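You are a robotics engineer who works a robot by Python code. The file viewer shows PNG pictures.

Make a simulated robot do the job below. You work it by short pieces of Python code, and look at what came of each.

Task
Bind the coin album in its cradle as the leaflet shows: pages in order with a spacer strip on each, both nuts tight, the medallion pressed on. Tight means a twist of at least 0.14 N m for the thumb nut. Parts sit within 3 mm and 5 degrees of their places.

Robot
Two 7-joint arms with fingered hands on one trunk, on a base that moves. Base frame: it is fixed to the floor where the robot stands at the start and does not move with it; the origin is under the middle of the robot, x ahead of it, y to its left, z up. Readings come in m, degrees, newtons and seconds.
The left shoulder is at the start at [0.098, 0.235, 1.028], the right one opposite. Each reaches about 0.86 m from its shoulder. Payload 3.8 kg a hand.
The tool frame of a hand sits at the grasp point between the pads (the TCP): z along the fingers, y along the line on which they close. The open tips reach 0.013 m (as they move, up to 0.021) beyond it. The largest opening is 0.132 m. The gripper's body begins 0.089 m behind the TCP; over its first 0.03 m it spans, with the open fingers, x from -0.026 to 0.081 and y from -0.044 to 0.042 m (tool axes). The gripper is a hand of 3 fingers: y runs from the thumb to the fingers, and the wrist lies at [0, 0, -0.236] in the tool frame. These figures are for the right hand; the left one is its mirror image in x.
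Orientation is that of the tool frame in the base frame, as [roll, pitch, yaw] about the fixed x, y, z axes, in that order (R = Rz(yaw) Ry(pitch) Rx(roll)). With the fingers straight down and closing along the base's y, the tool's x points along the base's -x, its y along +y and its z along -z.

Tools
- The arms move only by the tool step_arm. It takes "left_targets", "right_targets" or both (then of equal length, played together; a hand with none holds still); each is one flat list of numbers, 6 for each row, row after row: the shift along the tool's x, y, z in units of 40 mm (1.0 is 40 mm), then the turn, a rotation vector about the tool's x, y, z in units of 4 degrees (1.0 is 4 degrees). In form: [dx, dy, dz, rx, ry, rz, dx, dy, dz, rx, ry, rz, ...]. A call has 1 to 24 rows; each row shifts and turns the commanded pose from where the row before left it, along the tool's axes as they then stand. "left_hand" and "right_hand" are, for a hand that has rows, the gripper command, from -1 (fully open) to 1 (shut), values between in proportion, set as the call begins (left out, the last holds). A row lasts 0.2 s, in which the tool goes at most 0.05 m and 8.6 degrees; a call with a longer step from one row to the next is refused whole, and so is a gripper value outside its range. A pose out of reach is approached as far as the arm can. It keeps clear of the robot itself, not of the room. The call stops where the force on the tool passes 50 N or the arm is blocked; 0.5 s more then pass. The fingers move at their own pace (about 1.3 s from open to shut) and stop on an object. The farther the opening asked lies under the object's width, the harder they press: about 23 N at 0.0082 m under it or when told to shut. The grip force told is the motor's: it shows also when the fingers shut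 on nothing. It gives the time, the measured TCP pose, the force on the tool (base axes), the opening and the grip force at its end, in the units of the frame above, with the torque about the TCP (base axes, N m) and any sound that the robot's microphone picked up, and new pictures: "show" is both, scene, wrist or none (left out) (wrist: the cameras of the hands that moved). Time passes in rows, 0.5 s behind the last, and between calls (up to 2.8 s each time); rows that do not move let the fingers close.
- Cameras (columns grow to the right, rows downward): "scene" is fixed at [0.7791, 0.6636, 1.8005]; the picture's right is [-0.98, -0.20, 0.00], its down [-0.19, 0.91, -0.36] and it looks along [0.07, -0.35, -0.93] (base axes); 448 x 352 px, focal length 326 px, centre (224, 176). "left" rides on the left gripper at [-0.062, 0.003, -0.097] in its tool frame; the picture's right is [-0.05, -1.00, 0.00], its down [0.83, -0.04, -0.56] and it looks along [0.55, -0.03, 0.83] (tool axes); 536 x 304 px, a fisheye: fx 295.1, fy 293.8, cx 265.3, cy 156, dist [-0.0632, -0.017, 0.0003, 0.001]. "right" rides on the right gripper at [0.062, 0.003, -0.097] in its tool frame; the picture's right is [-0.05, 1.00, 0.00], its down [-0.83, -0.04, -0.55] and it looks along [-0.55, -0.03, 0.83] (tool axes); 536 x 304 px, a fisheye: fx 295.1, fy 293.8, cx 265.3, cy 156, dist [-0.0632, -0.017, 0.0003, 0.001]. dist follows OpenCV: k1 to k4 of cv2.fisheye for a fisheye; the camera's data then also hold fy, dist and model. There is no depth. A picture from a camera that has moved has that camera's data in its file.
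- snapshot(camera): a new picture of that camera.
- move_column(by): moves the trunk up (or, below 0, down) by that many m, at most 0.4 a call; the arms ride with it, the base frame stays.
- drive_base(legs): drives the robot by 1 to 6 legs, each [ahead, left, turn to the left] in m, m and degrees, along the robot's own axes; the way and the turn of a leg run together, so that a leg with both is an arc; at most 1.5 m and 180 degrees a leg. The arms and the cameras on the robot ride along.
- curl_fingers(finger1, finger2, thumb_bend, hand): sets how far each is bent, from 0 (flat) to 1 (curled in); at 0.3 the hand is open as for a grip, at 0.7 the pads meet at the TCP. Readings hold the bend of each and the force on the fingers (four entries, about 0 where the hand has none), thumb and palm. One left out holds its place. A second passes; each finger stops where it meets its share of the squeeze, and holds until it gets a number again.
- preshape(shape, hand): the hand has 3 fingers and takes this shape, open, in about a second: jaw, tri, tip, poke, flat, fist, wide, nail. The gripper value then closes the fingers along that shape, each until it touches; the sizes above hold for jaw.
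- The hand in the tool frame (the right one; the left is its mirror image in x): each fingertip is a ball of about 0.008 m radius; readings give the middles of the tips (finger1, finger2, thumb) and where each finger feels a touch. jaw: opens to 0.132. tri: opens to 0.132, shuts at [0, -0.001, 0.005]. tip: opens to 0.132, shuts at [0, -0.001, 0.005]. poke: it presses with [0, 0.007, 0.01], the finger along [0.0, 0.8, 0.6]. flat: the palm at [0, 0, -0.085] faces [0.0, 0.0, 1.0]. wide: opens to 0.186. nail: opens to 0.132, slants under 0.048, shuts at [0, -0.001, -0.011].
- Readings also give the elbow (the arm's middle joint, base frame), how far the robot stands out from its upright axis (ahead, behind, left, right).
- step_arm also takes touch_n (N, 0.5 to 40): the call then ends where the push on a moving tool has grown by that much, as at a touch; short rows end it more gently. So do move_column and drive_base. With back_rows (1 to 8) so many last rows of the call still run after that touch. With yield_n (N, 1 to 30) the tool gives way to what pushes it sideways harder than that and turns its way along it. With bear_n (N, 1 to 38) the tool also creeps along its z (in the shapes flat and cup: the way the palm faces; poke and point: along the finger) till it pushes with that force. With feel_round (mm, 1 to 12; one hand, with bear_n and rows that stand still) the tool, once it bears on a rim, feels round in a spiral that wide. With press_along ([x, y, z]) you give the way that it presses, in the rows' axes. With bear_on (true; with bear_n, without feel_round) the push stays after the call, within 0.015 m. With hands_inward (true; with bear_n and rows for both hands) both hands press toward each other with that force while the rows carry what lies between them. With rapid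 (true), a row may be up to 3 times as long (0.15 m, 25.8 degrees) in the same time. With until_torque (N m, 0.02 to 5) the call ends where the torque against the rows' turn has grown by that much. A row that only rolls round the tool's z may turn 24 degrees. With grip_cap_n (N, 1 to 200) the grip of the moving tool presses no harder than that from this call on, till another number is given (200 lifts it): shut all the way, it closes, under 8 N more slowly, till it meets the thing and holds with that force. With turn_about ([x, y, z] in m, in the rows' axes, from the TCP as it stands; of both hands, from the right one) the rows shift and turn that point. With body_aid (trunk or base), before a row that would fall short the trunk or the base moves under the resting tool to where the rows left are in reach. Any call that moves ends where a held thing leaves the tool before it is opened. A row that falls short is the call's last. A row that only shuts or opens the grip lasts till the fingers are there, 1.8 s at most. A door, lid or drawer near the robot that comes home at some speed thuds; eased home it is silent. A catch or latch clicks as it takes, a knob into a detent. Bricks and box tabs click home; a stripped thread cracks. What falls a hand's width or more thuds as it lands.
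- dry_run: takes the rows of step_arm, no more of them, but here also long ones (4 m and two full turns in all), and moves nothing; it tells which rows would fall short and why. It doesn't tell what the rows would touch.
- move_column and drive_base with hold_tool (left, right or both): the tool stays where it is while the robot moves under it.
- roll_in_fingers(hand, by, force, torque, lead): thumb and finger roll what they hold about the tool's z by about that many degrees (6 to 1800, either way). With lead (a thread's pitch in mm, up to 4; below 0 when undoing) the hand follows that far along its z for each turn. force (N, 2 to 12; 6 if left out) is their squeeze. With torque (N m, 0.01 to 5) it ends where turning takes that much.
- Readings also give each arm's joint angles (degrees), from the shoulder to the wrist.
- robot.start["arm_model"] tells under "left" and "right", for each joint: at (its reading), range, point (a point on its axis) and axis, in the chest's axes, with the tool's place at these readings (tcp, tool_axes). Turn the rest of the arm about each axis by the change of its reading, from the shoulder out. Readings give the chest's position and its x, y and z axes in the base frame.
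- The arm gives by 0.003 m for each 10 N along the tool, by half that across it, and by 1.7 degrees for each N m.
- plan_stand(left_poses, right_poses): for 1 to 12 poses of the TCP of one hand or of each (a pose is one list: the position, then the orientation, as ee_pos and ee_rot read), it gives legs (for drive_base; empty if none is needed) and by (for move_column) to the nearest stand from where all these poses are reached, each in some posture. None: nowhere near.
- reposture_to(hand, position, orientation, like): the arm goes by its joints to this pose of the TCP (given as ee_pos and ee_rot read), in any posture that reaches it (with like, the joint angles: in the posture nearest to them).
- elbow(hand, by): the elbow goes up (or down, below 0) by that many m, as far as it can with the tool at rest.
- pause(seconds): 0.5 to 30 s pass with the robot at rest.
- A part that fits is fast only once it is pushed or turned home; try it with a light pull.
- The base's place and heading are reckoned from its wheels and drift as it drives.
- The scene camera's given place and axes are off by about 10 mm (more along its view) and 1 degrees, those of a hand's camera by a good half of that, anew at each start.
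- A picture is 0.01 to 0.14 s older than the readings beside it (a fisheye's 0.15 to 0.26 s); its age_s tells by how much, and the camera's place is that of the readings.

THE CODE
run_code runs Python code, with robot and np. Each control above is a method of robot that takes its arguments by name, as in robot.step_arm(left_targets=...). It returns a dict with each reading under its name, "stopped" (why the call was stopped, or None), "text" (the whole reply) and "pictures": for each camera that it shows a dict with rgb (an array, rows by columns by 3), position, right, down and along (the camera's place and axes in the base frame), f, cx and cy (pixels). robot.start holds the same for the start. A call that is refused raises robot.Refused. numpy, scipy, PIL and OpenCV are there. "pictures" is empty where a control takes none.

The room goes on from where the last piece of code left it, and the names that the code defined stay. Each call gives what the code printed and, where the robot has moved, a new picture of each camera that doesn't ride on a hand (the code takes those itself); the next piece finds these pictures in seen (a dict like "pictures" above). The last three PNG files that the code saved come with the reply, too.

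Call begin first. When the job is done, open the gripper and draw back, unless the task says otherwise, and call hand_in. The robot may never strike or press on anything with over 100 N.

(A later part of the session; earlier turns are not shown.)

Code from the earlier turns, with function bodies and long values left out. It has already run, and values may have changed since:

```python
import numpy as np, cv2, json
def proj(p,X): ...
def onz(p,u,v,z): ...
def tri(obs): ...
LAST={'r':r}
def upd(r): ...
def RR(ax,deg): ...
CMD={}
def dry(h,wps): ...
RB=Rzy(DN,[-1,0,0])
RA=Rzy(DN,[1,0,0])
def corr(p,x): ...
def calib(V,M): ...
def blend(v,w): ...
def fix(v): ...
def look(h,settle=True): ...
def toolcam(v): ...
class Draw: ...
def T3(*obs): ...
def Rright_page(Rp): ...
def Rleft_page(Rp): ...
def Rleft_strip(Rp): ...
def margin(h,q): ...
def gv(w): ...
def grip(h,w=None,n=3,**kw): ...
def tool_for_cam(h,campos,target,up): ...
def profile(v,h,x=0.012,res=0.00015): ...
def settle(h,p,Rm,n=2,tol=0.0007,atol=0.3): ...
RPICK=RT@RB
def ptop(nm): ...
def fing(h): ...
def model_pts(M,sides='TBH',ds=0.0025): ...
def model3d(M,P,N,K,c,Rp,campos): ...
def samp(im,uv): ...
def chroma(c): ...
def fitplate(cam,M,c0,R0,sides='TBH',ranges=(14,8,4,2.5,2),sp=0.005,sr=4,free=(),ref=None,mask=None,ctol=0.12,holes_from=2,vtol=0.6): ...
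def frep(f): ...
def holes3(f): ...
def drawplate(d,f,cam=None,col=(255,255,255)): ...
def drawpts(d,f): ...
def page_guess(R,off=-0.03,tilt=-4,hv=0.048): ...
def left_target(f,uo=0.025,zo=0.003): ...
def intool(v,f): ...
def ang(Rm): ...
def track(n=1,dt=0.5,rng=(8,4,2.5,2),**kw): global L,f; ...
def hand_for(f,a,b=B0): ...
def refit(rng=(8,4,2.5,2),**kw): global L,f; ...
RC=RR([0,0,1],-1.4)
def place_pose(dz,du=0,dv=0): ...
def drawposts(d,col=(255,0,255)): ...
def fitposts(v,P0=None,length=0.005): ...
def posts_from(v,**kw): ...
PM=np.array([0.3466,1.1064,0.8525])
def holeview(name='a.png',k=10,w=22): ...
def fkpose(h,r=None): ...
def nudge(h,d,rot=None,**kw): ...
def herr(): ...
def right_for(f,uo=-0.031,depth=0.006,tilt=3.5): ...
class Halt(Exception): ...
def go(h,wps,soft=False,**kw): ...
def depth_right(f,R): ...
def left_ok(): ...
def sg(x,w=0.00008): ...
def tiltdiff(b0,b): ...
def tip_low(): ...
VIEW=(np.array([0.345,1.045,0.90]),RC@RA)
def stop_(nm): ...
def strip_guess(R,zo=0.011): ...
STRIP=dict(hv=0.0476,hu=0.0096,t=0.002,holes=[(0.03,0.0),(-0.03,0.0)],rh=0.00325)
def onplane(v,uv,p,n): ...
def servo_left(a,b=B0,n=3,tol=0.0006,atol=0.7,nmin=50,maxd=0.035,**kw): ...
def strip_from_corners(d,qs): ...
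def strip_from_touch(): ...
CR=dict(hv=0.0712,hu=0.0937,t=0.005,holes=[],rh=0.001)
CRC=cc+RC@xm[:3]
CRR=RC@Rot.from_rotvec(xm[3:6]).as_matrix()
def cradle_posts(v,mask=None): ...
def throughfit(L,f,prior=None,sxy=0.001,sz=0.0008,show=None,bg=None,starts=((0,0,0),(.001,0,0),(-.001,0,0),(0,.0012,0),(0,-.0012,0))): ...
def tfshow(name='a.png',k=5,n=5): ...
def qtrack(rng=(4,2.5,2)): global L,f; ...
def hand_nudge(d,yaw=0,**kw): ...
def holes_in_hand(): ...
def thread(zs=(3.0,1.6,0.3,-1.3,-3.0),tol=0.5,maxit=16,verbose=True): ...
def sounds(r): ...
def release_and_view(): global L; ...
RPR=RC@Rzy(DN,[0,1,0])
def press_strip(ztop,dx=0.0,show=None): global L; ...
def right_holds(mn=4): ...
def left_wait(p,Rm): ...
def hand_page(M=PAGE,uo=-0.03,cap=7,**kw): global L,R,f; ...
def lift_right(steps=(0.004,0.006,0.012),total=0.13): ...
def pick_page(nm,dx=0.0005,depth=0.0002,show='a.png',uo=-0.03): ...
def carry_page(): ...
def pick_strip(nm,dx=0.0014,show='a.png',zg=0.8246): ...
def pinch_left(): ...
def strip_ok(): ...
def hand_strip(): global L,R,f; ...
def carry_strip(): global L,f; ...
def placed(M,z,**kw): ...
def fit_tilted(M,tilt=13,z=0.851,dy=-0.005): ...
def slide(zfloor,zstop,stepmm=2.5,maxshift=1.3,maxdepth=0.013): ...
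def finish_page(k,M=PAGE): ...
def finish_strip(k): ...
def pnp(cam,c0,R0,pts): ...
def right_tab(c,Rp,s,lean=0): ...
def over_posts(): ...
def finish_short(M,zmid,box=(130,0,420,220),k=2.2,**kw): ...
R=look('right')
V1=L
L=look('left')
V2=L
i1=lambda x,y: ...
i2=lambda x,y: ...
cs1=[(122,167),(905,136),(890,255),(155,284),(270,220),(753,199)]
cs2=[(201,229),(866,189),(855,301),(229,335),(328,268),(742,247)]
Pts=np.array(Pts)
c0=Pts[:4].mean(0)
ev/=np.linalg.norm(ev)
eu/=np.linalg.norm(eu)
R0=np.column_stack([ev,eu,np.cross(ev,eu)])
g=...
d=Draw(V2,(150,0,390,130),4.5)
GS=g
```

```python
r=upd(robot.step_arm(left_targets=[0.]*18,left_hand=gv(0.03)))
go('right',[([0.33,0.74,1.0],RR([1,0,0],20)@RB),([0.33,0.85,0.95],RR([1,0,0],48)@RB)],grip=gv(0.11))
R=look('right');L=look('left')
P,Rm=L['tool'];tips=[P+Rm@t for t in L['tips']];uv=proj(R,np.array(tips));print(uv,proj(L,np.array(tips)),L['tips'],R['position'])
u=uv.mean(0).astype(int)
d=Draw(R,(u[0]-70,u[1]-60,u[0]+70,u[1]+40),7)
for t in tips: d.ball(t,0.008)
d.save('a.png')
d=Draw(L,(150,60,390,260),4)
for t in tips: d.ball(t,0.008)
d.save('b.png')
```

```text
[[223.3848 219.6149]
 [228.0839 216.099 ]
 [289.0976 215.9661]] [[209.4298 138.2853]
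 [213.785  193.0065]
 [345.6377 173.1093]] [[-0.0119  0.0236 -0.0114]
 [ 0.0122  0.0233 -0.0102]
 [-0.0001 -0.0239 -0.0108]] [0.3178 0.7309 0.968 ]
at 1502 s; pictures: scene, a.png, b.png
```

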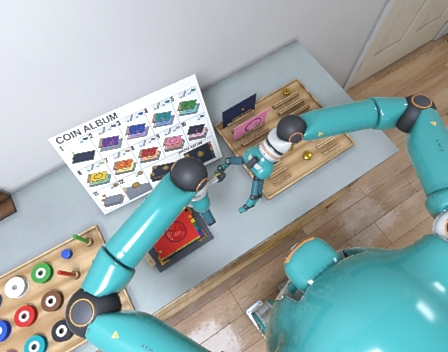

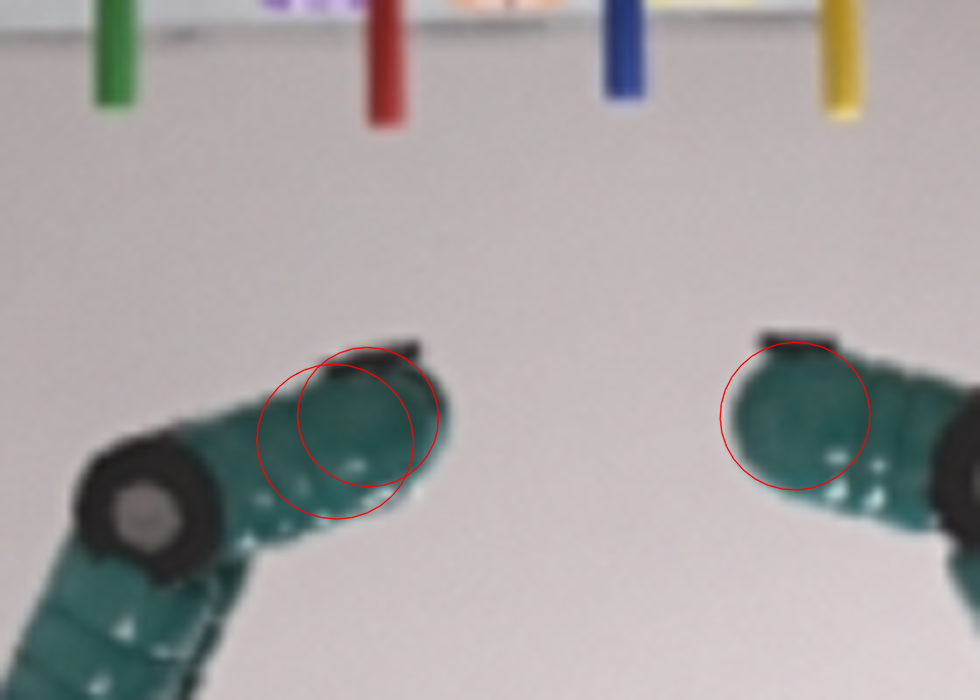

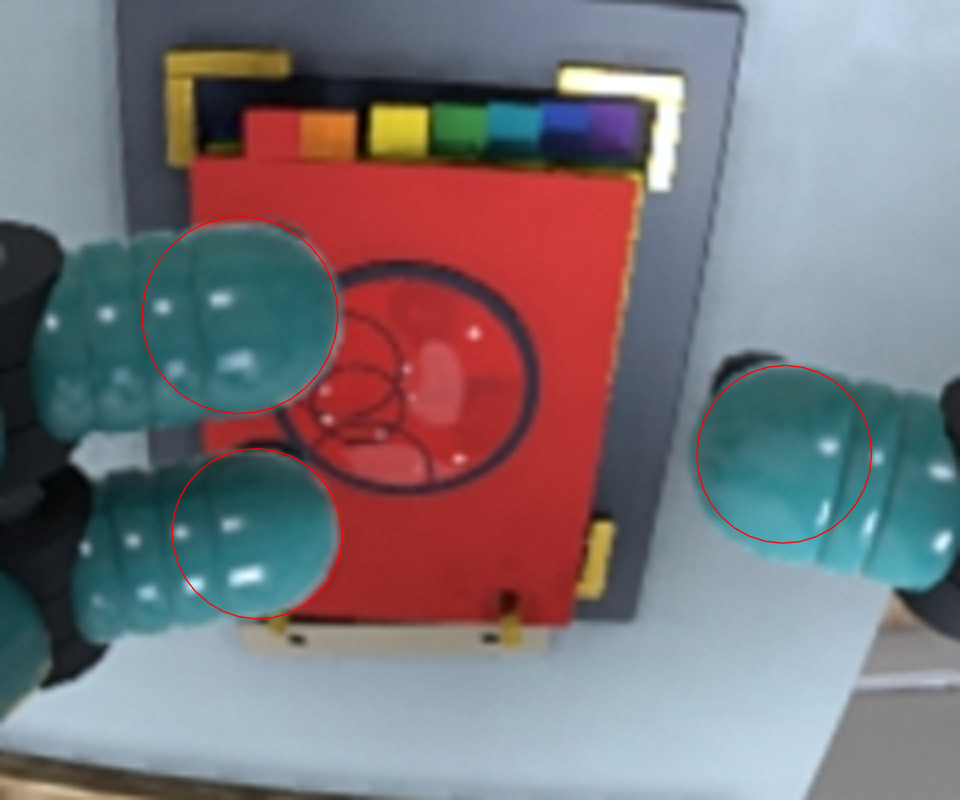

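```python
from PIL import Image
def sidepic(box=(130,150,390,300),k=3.5):
    global R,L
    R=look('right');L=look('left',False);P,Rm=L['tool'];d=Draw(R,box,k)
    for t in L['tips']: d.ball(P+Rm@t,0.008)
    d.save('t.png');return np.array(Image.open('t.png').convert('RGB'))
ims=[sidepic()]
r=upd(robot.step_arm(left_targets=[0.]*24,left_hand=gv(0.018)));print(r['left_width'],r['left_fingertips']);ims.append(sidepic())
Image.fromarray(np.vstack(ims)).save('a.png');ims=[]
r=upd(robot.step_arm(left_targets=[0.]*36,left_hand=gv(0.095)));print(r['left_width'],r['left_fingertips']);ims.append(sidepic())
upd(robot.preshape(shape='jaw',hand='left'))
r=upd(robot.step_arm(left_targets=[0.]*24,left_hand=gv(0.095)));print(r['left_width'],r['left_fingertips']);ims.append(sidepic())
Image.fromarray(np.vstack(ims)).save('b.png')
import os;os.remove('t.png')
```

```text
0.0185 [[-0.0117, 0.0165, -0.0109], [0.0123, 0.0171, -0.0106], [-0.0001, -0.0192, -0.0118]]
0.0936 [[-0.0124, 0.0552, 0.0041], [0.0118, 0.0557, 0.0052], [-0.0006, -0.0568, 0.0047]]
0.0946 [[-0.0122, 0.0556, 0.0051], [0.0119, 0.0547, 0.0055], [-0.0002, -0.0573, 0.0041]]
at 1510 s; pictures: scene, a.png, b.png
```

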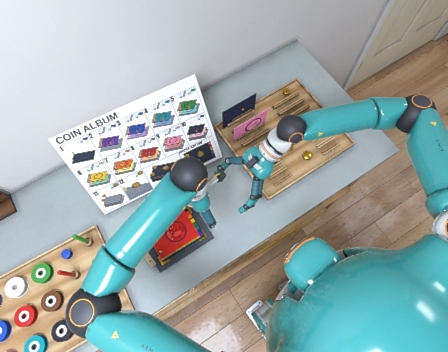

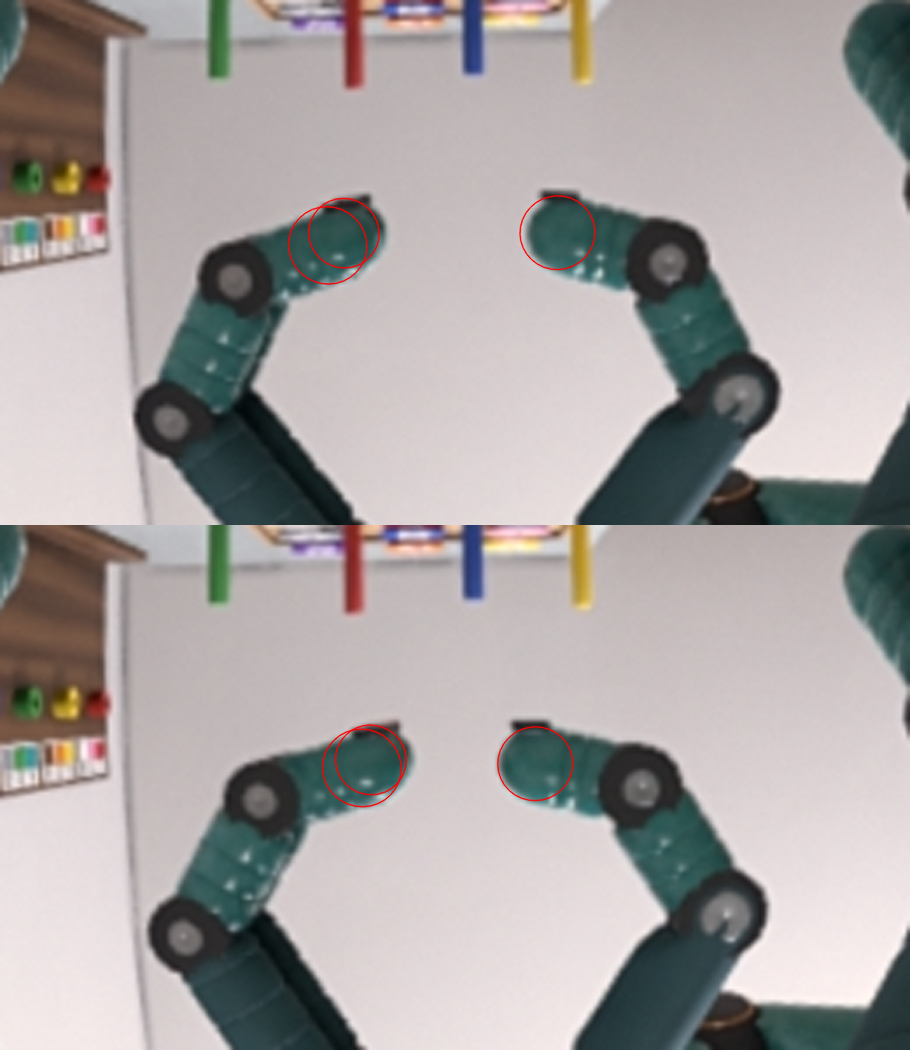

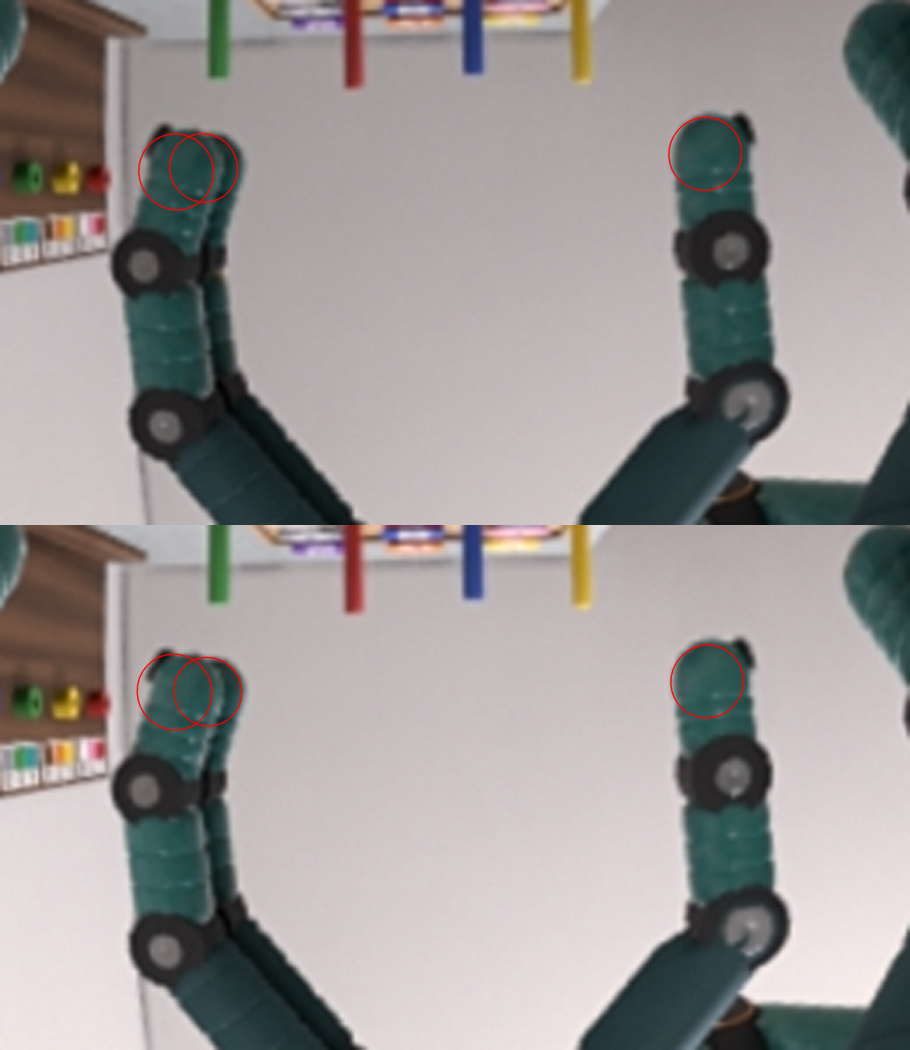

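```python
go('right',[([0.33,0.74,1.0],RR([1,0,0],20)@RB),([0.36,0.64,1.03],RPICK)],grip=gv(0.03))
for z in(0.812,0.82): print(z,onz(V1,124,189,z).round(3),onz(V1,387,210,z).round(3))
for u,v in((281,445),(412,468),(553,478),(688,485)): print(onz(V1,u/2,v/2,0.82).round(3))
RPU=RR([0,1,0],2)@RA;print(RPU.round(3))
print(dry('left',[([0.345,1.16,0.92],RPU),([0.345,1.16,0.817],RPU),([0.255,1.17,0.817],RPU),([0.255,1.17,0.9],RPU),([0.262,1.165,0.9],RPR),([0.262,1.165,0.805],RPR)]))
```

```text
0.812 [0.478 1.229 0.812] [0.225 1.244 0.812]
0.82 [0.472 1.222 0.82 ] [0.231 1.237 0.82 ]
[0.466 1.265 0.82 ]
[0.399 1.272 0.82 ]
[0.332 1.275 0.82 ]
[0.264 1.281 0.82 ]
[[ 0.     0.999 -0.035]
 [ 1.     0.     0.   ]
 [ 0.    -0.035 -0.999]]
every row is in reach
left fingertips at the last pose, as now bent (base frame): [[1.064, 0.659, 0.801], [1.048, 0.677, 0.8], [0.974, 0.592, 0.802]]
at 1513 s; pictures: scene
```

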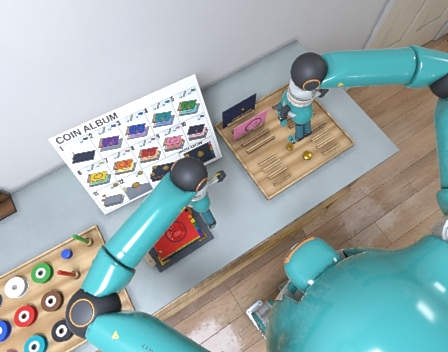

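```python
go('left',[([0.345,1.16,0.95],RPU),([0.346,1.161,0.87],RPU)],grip=gv(0.112),grip_cap_n=200)
L=settle('left',[0.346,1.161,0.835],RPU,n=2);print(L['err'])
P,Rm=L['tool'];print([(P+Rm@t).round(4).tolist() for t in L['tips']])
r=go('left',[([0.346,1.161,0.814],RPU)],step=0.003,touch_n=2,soft=True,check=False);L=look('left');P,Rm=L['tool'];print(P,[(P+Rm@t).round(4).tolist() for t in L['tips']]);fing('left')
d=Draw(L,(0,0,536,304),2);drawplate(d,GS);d.save('a.png')
```

```text
(array([-0.9,  0.1, -0.5]), array([-0.38, -0.23, -0.15]))
[[0.4108, 1.15, 0.8283], [0.4104, 1.1735, 0.8273], [0.2818, 1.1608, 0.8347]]
STOPPED stopped in row 8 (left hand): the force on the tool changed by as much as was asked; the commanded pose now lies on the row's line, as far along as the tool got
[0.3446 1.1611 0.8149] [[0.4085, 1.1502, 0.8084], [0.4081, 1.1737, 0.8072], [0.2795, 1.1611, 0.8136]]
left w 0.1117 gf 0.1 ff [0.0, 0.0, 0.1, 0.0, 0.1, 0.0] tips [[-0.0111, 0.0641, 0.0046], [0.0124, 0.0638, 0.0058], [0.0001, -0.065, 0.0033]] F [ 0.1  1.2 -0.8]
at 1521 s; pictures: scene, a.png
```

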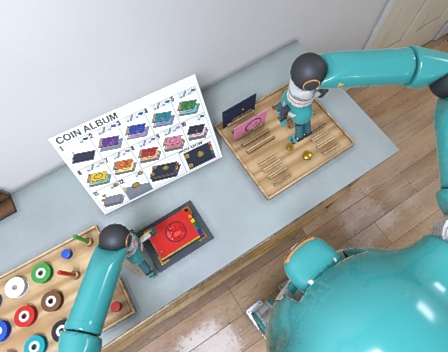

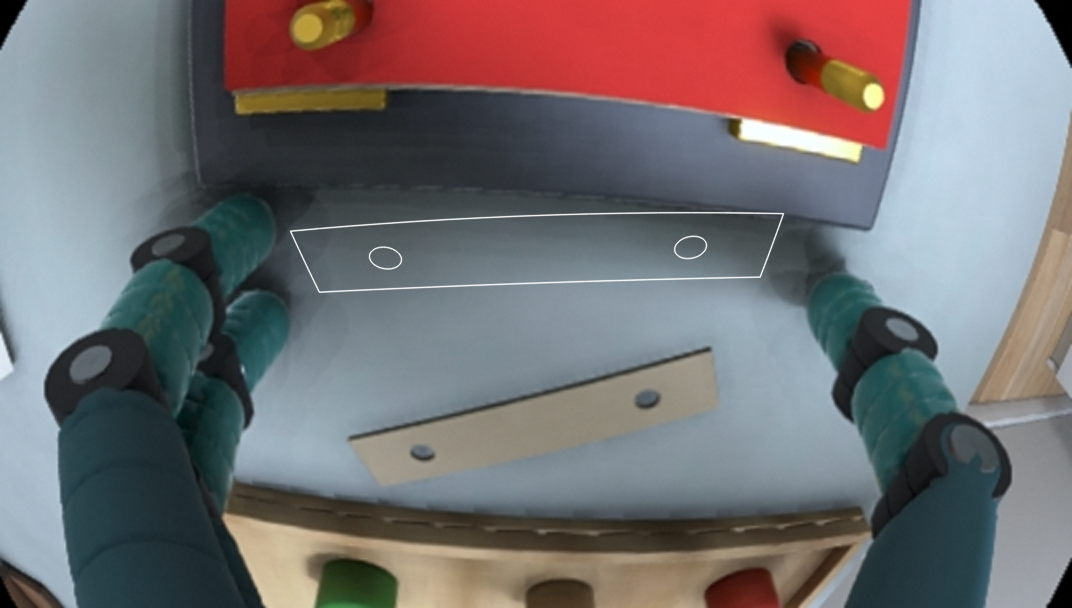

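```python
print(r['text'][:600])
def strip_on_table(cam,pts,z=0.804):
    Q=np.array([onz(cam,u,v,z) for u,v in pts]);c0=Q.mean(0);ev=Q[0]-Q[1];ev/=np.linalg.norm(ev);print('hole dist',np.linalg.norm(Q[0]-Q[1]))
    return refit_table(cam,c0-[0,0,0.001],np.column_stack([ev,np.cross([0,0,1],ev),[0,0,1]]))
def refit_table(cam,c0,R0,rng=(6,4,2.5,2),ref=(160.,152,135)):
    g=fitplate(cam,STRIP,c0,R0,ranges=rng,holes_from=1,sides='TBHE',sp=0.003,sr=(0.3,0.3,4),ref=np.array(ref),ctol=0.06);frep(g);print('centre',g['c'].round(4),'yaw %.1f'%np.degrees(np.arctan2(g['R'][1,0],g['R'][0,0])));return g
GS=strip_on_table(L,[(423/2,452/2),(648/2,399/2)])
d=Draw(L,(150,150,390,270),4);drawplate(d,GS);drawpts(d,GS);d.save('a.png')
CMD['left']=L['tool'];go('left',[([0.346,1.161,0.86],RPU),([0.346,1.17,0.875],RPU)],step=0.01);L=look('left');g2=refit_table(L,GS['c'],GS['R']);Draw(L,(0,0,536,304),2).save('b.png')
```

```text
clock: 1520.9
left_ee_pos: [1.0693, 0.5683, 0.8155]
left_ee_rot: [-178.3, -0.1, 44.7]
left_contact_force: [0.6, -0.1, 0.4]
left_wrist_torque: [-0.05, 0.0, 0.05]
left_width: 0.1117
left_finger_force: 0.1
left_shape: jaw
left_bend: [0.36, 0.36, 0.37]
left_finger forces: [0.0, 0.2, 0.0, 0.1, 0.0, 0.1]
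left_fingertips: [[-0.0111, 0.0641, 0.0046], [0.0124, 0.0638, 0.0058], [0.0001, -0.065, 0.0033]]
left_joint angles: [58.9, 70.2, -63.6, 98.6, -99.3, 76.9, -138.4]
left_elbow: [1.0306, 0.8491, 1.1308]
right_ee_pos: [0.7098, 0.194, 1.0283]
right_ee_rot: [-179.8, -0.3, -136.8]
right_contact_force: [-0.
hole dist 0.05848660127161284
fit d(mm) [ 0.9  3.  -1.7] deg [-0.9  0.1  0.4] extra [] inl 73 / 128 [8, 14] rms 0.32 sd [0.1 0.2 0.2] [0.3 0.2 0.2]
centre [0.3458 1.2066 0.8013] yaw 20.7
fit d(mm) [ 1.5 -0.7 -0.9] deg [-0.9 -0.4 -0.1] extra [] inl 104 / 128 [14, 9] rms 0.35 sd [0.1 0.2 0.3] [0.3 0.3 0.2]
centre [0.3475 1.2065 0.8004] yaw 20.6
at 1524 s; pictures: scene, a.png, b.png
```

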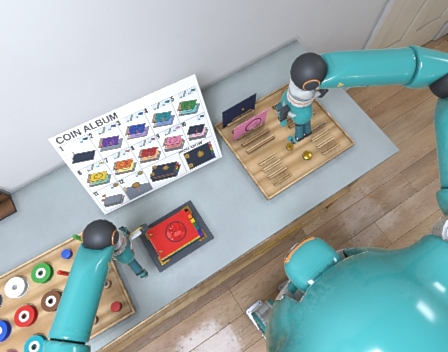

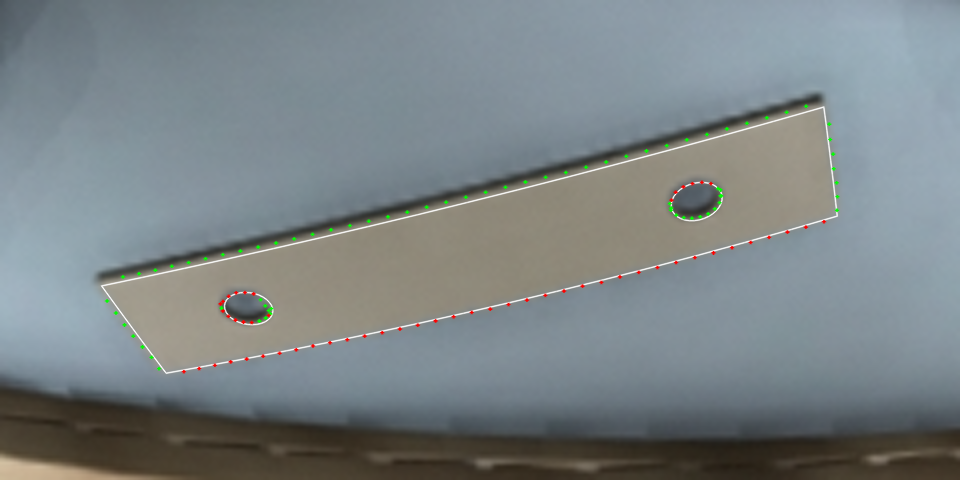

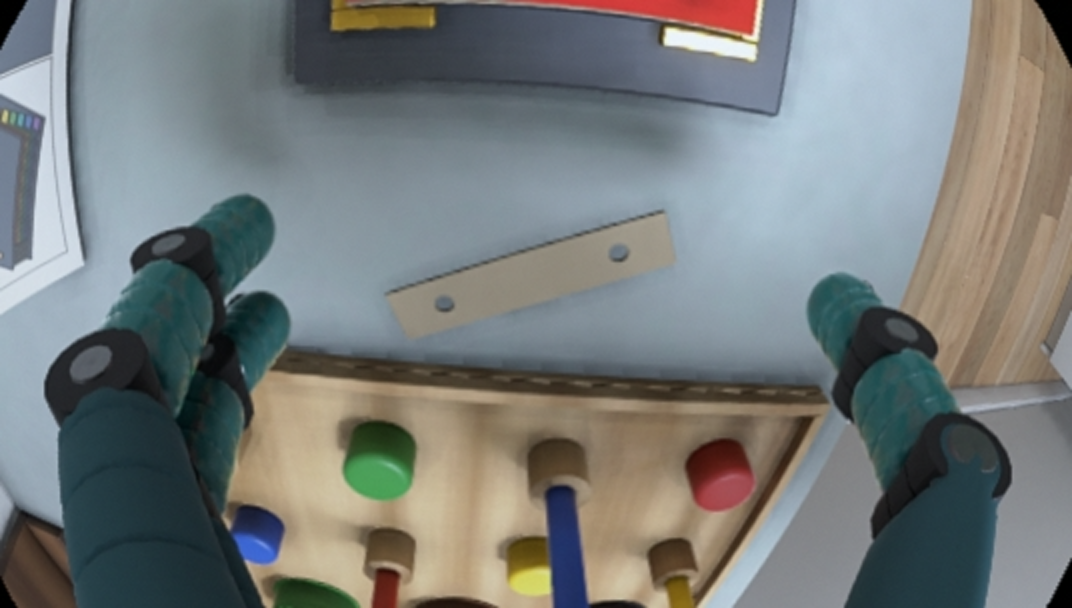

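```python
V3=L;go('left',[([0.32,1.20,0.885],RA)],step=0.01);V4=look('left');L=V4
Draw(V3,(330,170,450,230),8).save('a.png');Draw(V4,(100,60,440,230),3).save('b.png');g3=refit_table(V4,g2['c'],g2['R'])
```

```text
fit d(mm) [-1.  -0.1  0.3] deg [-0.3 -0.2 -0. ] extra [] inl 120 / 128 [14, 19] rms 0.31 sd [0.1 0.1 0.3] [0.3 0.3 0.1]
centre [0.3467 1.206  0.8006] yaw 20.6
at 1526 s; pictures: scene, a.png, b.png
```

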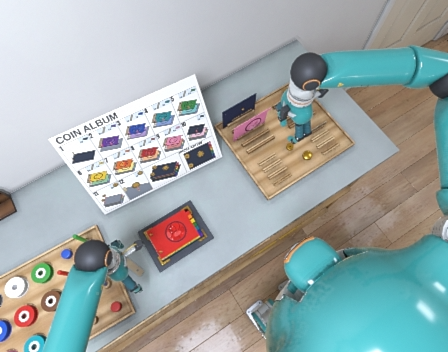

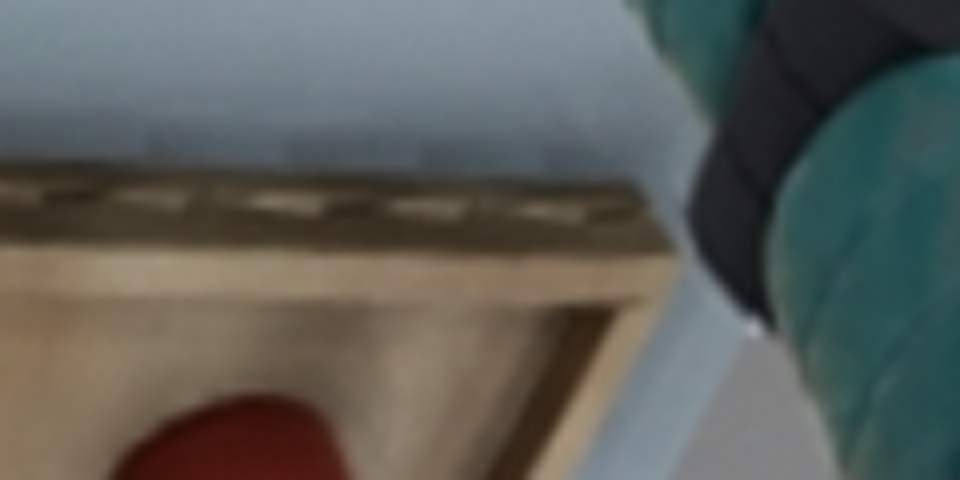

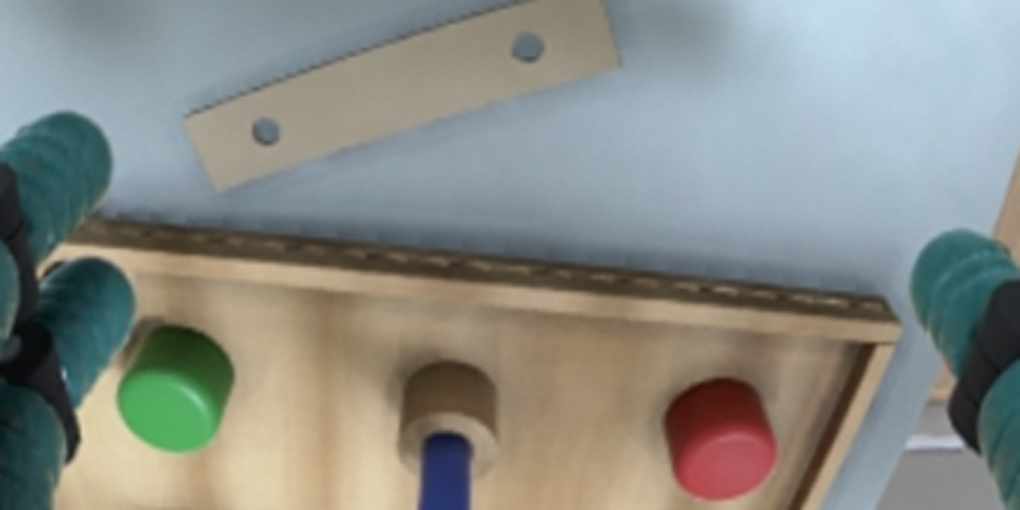

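```python
i3=lambda x,y:(330+x/8-.5,170+y/8-.5);i4=lambda x,y:(100+x/3-.5,60+y/3-.5)
print('top',tri([(V3,*i3(684,254)),(V4,*i4(903,324))]),'bottom',tri([(V3,*i3(637,183)),(V4,*i4(882,297))]))
for x,y in((100,219),(300,237),(500,257),(700,278),(882,297)): print(onz(V4,*i4(x,y),0.80).round(4))
print('green',tri([(V3,379/2,467/2),(V4,*i4(170,405))]),'red',tri([(V3,723/2,482/2),(V4,*i4(722,452))]),'peg',tri([(V3,560/2,488/2),(V4,*i4(447,440))]))
```

```text
top (array([0.2182, 1.2548, 0.8103]), [0.0003, 0.0003]) bottom (array([0.2216, 1.2525, 0.8013]), [0.0, 0.0])
[0.421  1.2406 0.8   ]
[0.3688 1.2439 0.8   ]
[0.3214 1.2471 0.8   ]
[0.2725 1.2503 0.8   ]
[0.2207 1.2533 0.8   ]
green (array([0.4036, 1.2857, 0.8152]), [0.0005, 0.0005]) red (array([0.2627, 1.2897, 0.8198]), [0.0, 0.0]) peg (array([0.3322, 1.2842, 0.8239]), [0.0003, 0.0003])
at 1526 s; pictures: none, as the robot has not moved
```

```python
GS=g3
def Rnail(yaw): return RR([0,0,1],yaw+90)@RA
yw=20.6;ev=np.array([np.cos(np.radians(yw)),np.sin(np.radians(yw)),0]);pc=GS['c']-0.028*ev
go('left',[([0.32,1.18,0.94],RA)]);upd(robot.preshape(shape='nail',hand='left'));grip('left',0.026,n=5)
print(dry('left',[([0.31,1.18,0.94],Rnail(yw)),([pc[0],pc[1],0.84],Rnail(yw)),([pc[0],pc[1],0.798],Rnail(yw))]))
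go('left',[([0.31,1.18,0.94],Rnail(yw)),([pc[0],pc[1],0.845],Rnail(yw))])
L=settle('left',[pc[0],pc[1],0.82],Rnail(yw),n=2);print(L['err'],L['tips'],LAST['r']['left_joint angles'])
d=Draw(L,(0,0,536,304),2);drawplate(d,GS);d.save('a.png')
```

```text
every row is in reach
left fingertips at the last pose, as now bent (base frame): [[1.098, 0.624, 0.809], [1.076, 0.634, 0.81], [1.069, 0.59, 0.81]]
(array([-0. ,  1.1, -0.3]), array([ 0.15, -0.01, -0.29])) [[-0.0122  0.021  -0.0109]
 [ 0.0121  0.0211 -0.011 ]
 [ 0.0003 -0.0211 -0.0114]] [55.0, 78.1, -62.7, 104.3, -98.7, 72.4, -29.4]
at 1537 s; pictures: scene, a.png
```

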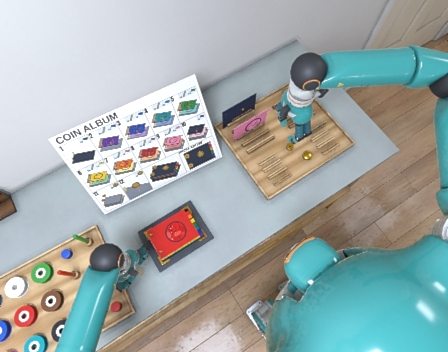

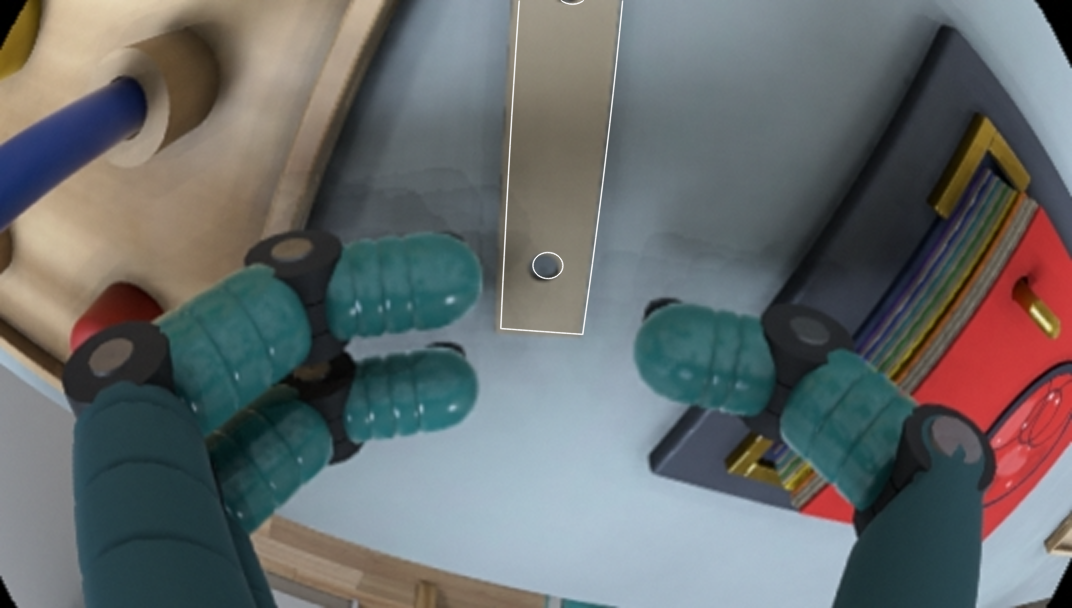

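```python
Draw(L,(400,40,536,260),4.5).save('b.png')
L=settle('left',[pc[0],pc[1],0.806],Rnail(yw),n=1)
r=go('left',[([pc[0],pc[1],0.794],Rnail(yw))],step=0.002,touch_n=2.5,soft=True,check=False);L=look('left');print(L['tool'][0],LAST['r'].get('left_touch'));fing('left')
d=Draw(L,(100,20,440,240),3);drawplate(d,GS);d.save('a.png')
```

```text
STOPPED stopped in row 6 (left hand): the force on the tool changed by as much as was asked; the commanded pose now lies on the row's line, as far along as the tool got
[0.3205 1.1953 0.7973] [[-0.0117, 0.0162, -0.0026], None, None]
left w 0.0265 gf 0.0 ff [1.5, 0.1, 0.0, 0.0, 0.1, 0.1] tips [[-0.0118, 0.0213, -0.0113], [0.0121, 0.0211, -0.011], [0.0003, -0.0211, -0.0114]] F [-0.8 -1.4  1. ]
at 1542 s; pictures: scene, b.png, a.png
```

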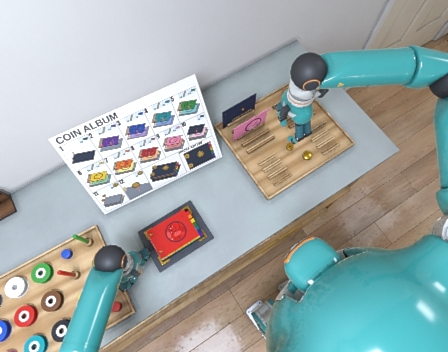

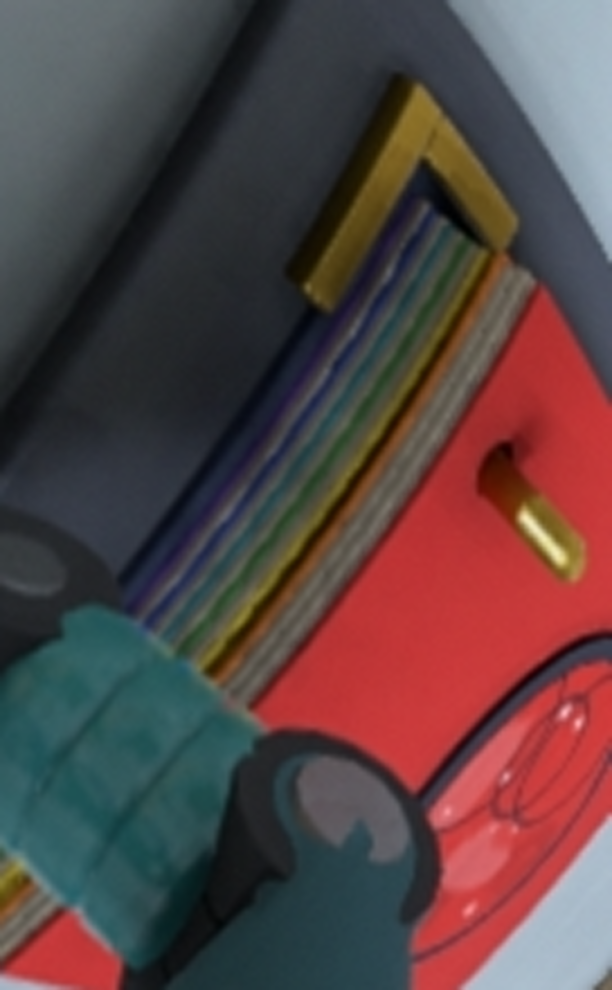

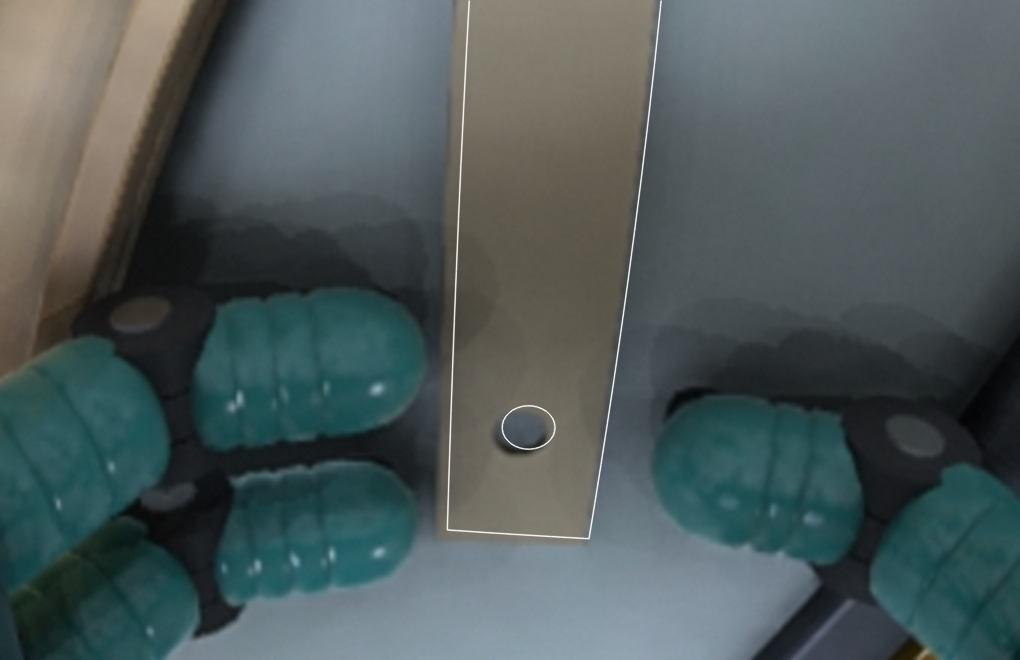

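```python
Draw(L,(0,0,536,304),2).save('a.png')
d=Draw(L,(440,50,536,200),7);d.save('b.png')
d=Draw(L,(440,50,536,200),7)
for k in range(1,8):
    z=0.8125+0.0035*(k-1);c=np.array([PM[0],PM[1],z])+0.010*RC[:,1]
    d.line([c+s*RC[:,0] for s in np.linspace(0.02,0.0478,8)],(255,255,255))
d.save('c.png')
```

```text
at 1542 s; pictures: a.png, b.png, c.png
```

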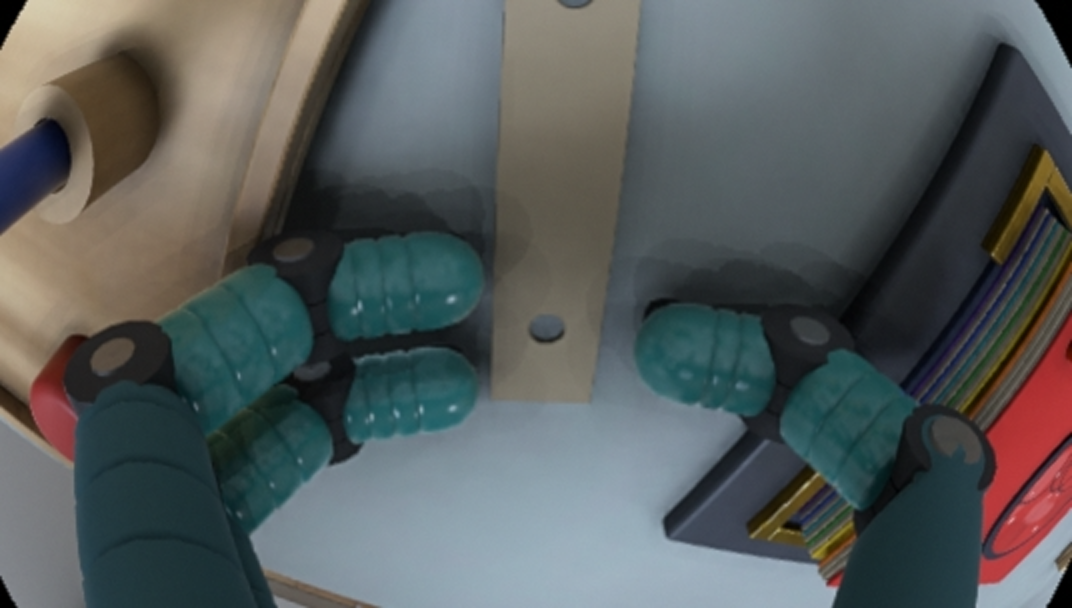

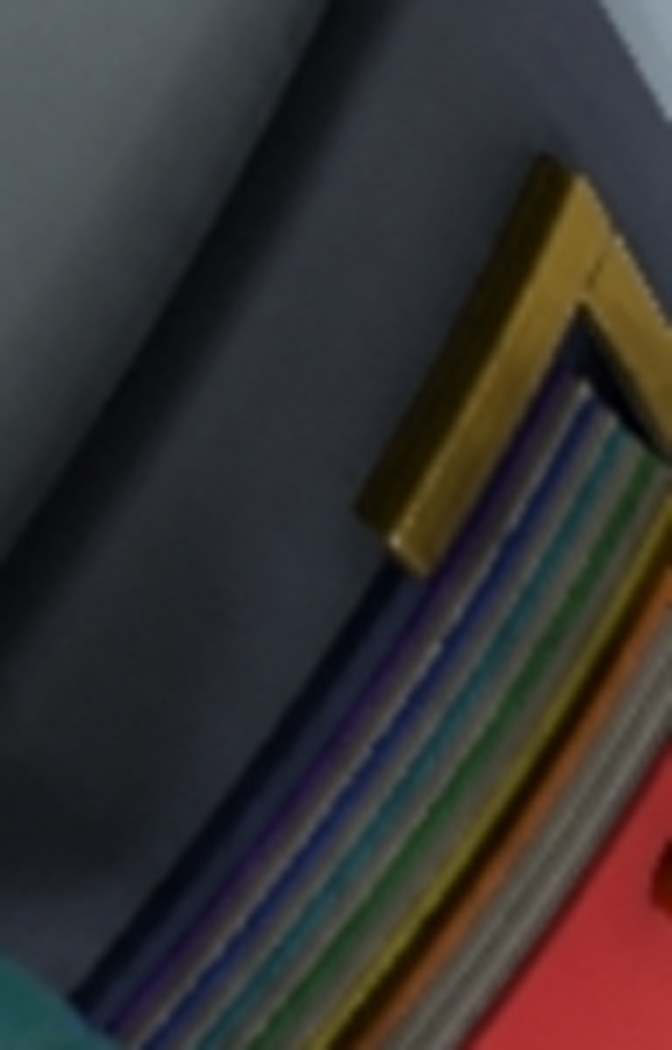

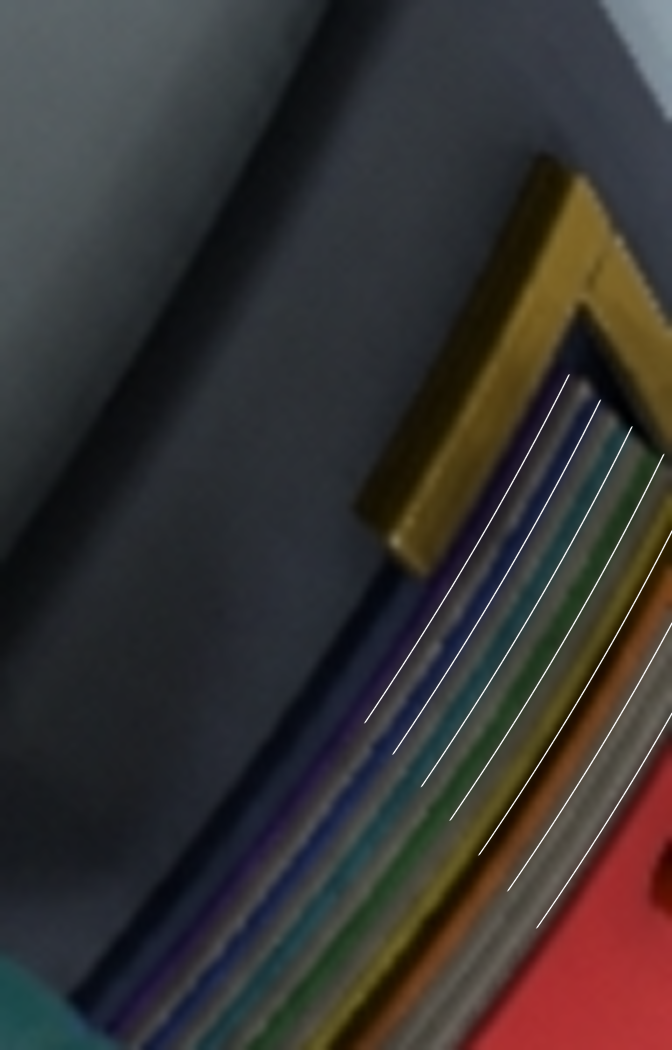

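```python
r=upd(robot.step_arm(left_targets=[0.]*6*10,left_hand=1.0,grip_cap_n=5,bear_n=3));print(r['stopped'],r.get('left_touch'));fing('left')
L=look('left');print(L['tool'][0],LAST['r'].get('left_touch'));fing('left')
d=Draw(L,(100,20,440,240),3);drawplate(d,GS);d.save('a.png')
```

```text
None [[-0.0116, 0.0104, -0.0039], [0.0109, 0.009, -0.0044], [-0.0002, -0.0125, -0.0037]]
left w 0.0132 gf 4.9 ff [4.0, 2.2, 0.0, 0.1, 4.7, 0.0] tips [[-0.0114, 0.0136, -0.0111], [0.0114, 0.014, -0.0109], [0.0005, -0.0169, -0.0118]] F [-1.  -0.3  2.4]
[0.3205 1.1958 0.7972] [[-0.0117, 0.01, -0.0042], [0.0109, 0.0091, -0.0043], [-0.0011, -0.012, -0.0036]]
left w 0.0132 gf 4.9 ff [4.0, 2.3, 0.0, 0.0, 4.6, 0.1] tips [[-0.0114, 0.0136, -0.0111], [0.0114, 0.014, -0.0109], [0.0005, -0.0169, -0.0118]] F [-0.1  0.2  2.5]
at 1546 s; pictures: scene, a.png
```

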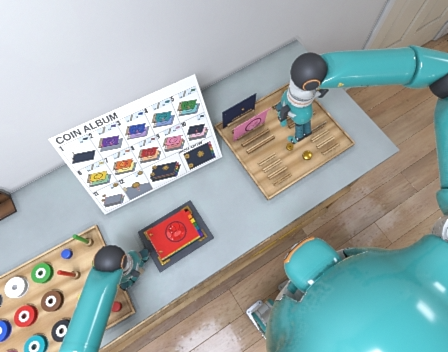

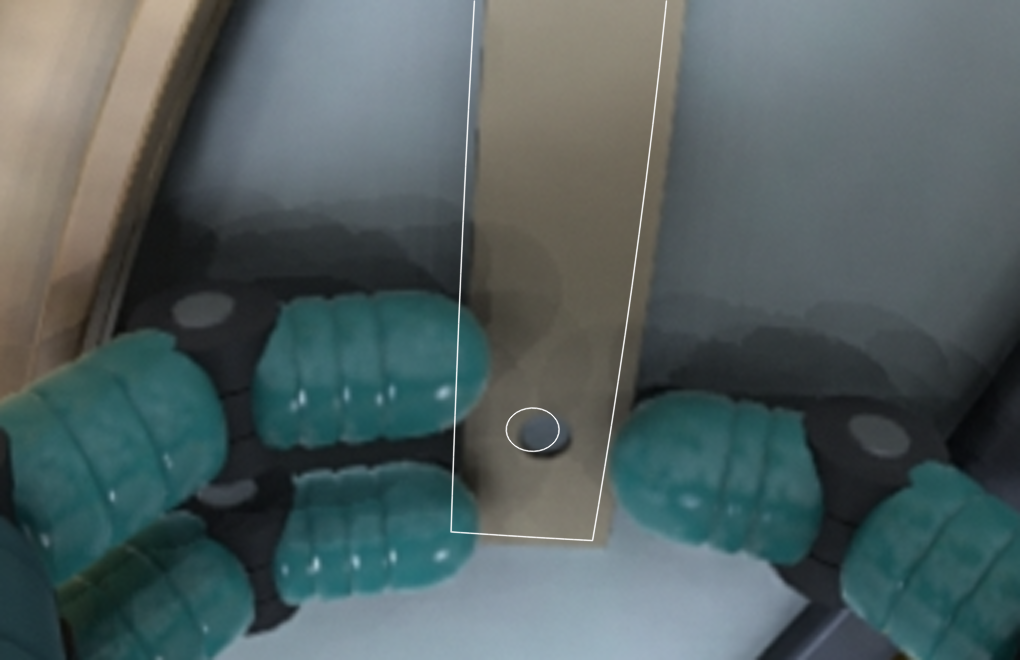

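```python
CMD['left']=L['tool'];nudge('left',[0,0,0.006],step=0.003);L=look('left');print(L['tool'][0],LAST['r'].get('left_touch'));fing('left')
d=Draw(L,(100,0,440,240),2.5);d.save('a.png')
```

```text
[0.3203 1.196  0.8015] [[-0.0117, 0.0079, -0.0039], [0.0113, 0.0082, -0.0043], [0.0002, -0.0119, -0.0036]]
left w 0.0136 gf 4.8 ff [2.4, 1.3, 0.0, 0.0, 3.7, 0.1] tips [[-0.0114, 0.0136, -0.0111], [0.0114, 0.014, -0.0109], [0.0005, -0.0169, -0.0118]] F [-0.2  0.4 -0.7]
at 1547 s; pictures: scene, a.png
```

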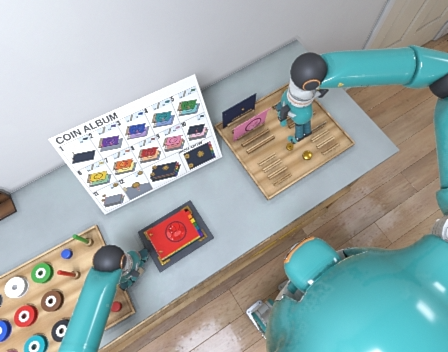

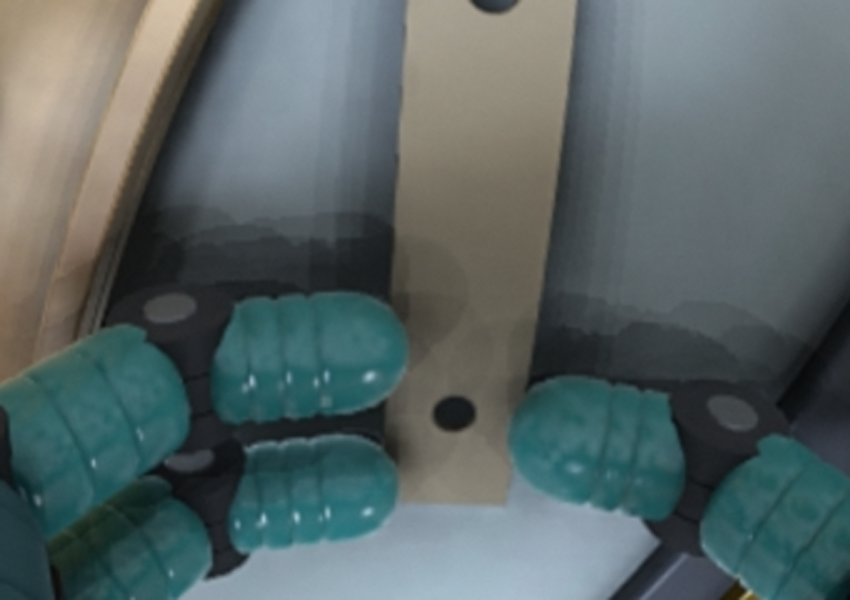

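```python
def nail_ok():
    ff=LAST['r']['left_finger forces'];return min(ff[0],ff[1],ff[4])>0.5 and LAST['r']['left_width']>0.009
RN0=Rnail(0)
print(dry('left',[([0.32,1.19,0.90],Rnail(yw)),([0.317,1.10,0.90],RN0),([0.317,0.80,0.90],RN0),([0.317,0.80,0.798],RN0)]))
go('left',[([0.32,1.196,0.83],None)],step=0.008);fing('left');assert nail_ok()
go('left',[([0.32,1.19,0.885],None),([0.317,1.12,0.885],RN0),([0.317,0.87,0.885],RN0)],step=0.015,ang=4);assert nail_ok()
go('left',[([0.317,0.87,0.812],RN0)],step=0.012);L=settle('left',[0.317,0.87,0.808],RN0,n=1);fing('left')
Draw(L,(0,0,536,304),2).save('a.png')
```

```text
every row is in reach
left fingertips at the last pose, as now bent (base frame): [[0.812, 0.335, 0.808], [0.795, 0.352, 0.808], [0.781, 0.322, 0.809]]
left w 0.0137 gf 5.1 ff [1.9, 2.4, 0.0, 0.0, 4.2, 0.0] tips [[-0.0114, 0.0136, -0.0111], [0.0114, 0.014, -0.0109], [-0.0002, -0.018, -0.0116]] F [-0.4  0.1  0.4]
left w 0.0137 gf 4.9 ff [1.7, 2.5, 0.1, 0.0, 4.2, 0.0] tips [[-0.0114, 0.0136, -0.0111], [0.0114, 0.014, -0.0109], [-0.0002, -0.018, -0.0116]] F [ 0.  -0.4 -0.2]
at 1558 s; pictures: scene, a.png
```

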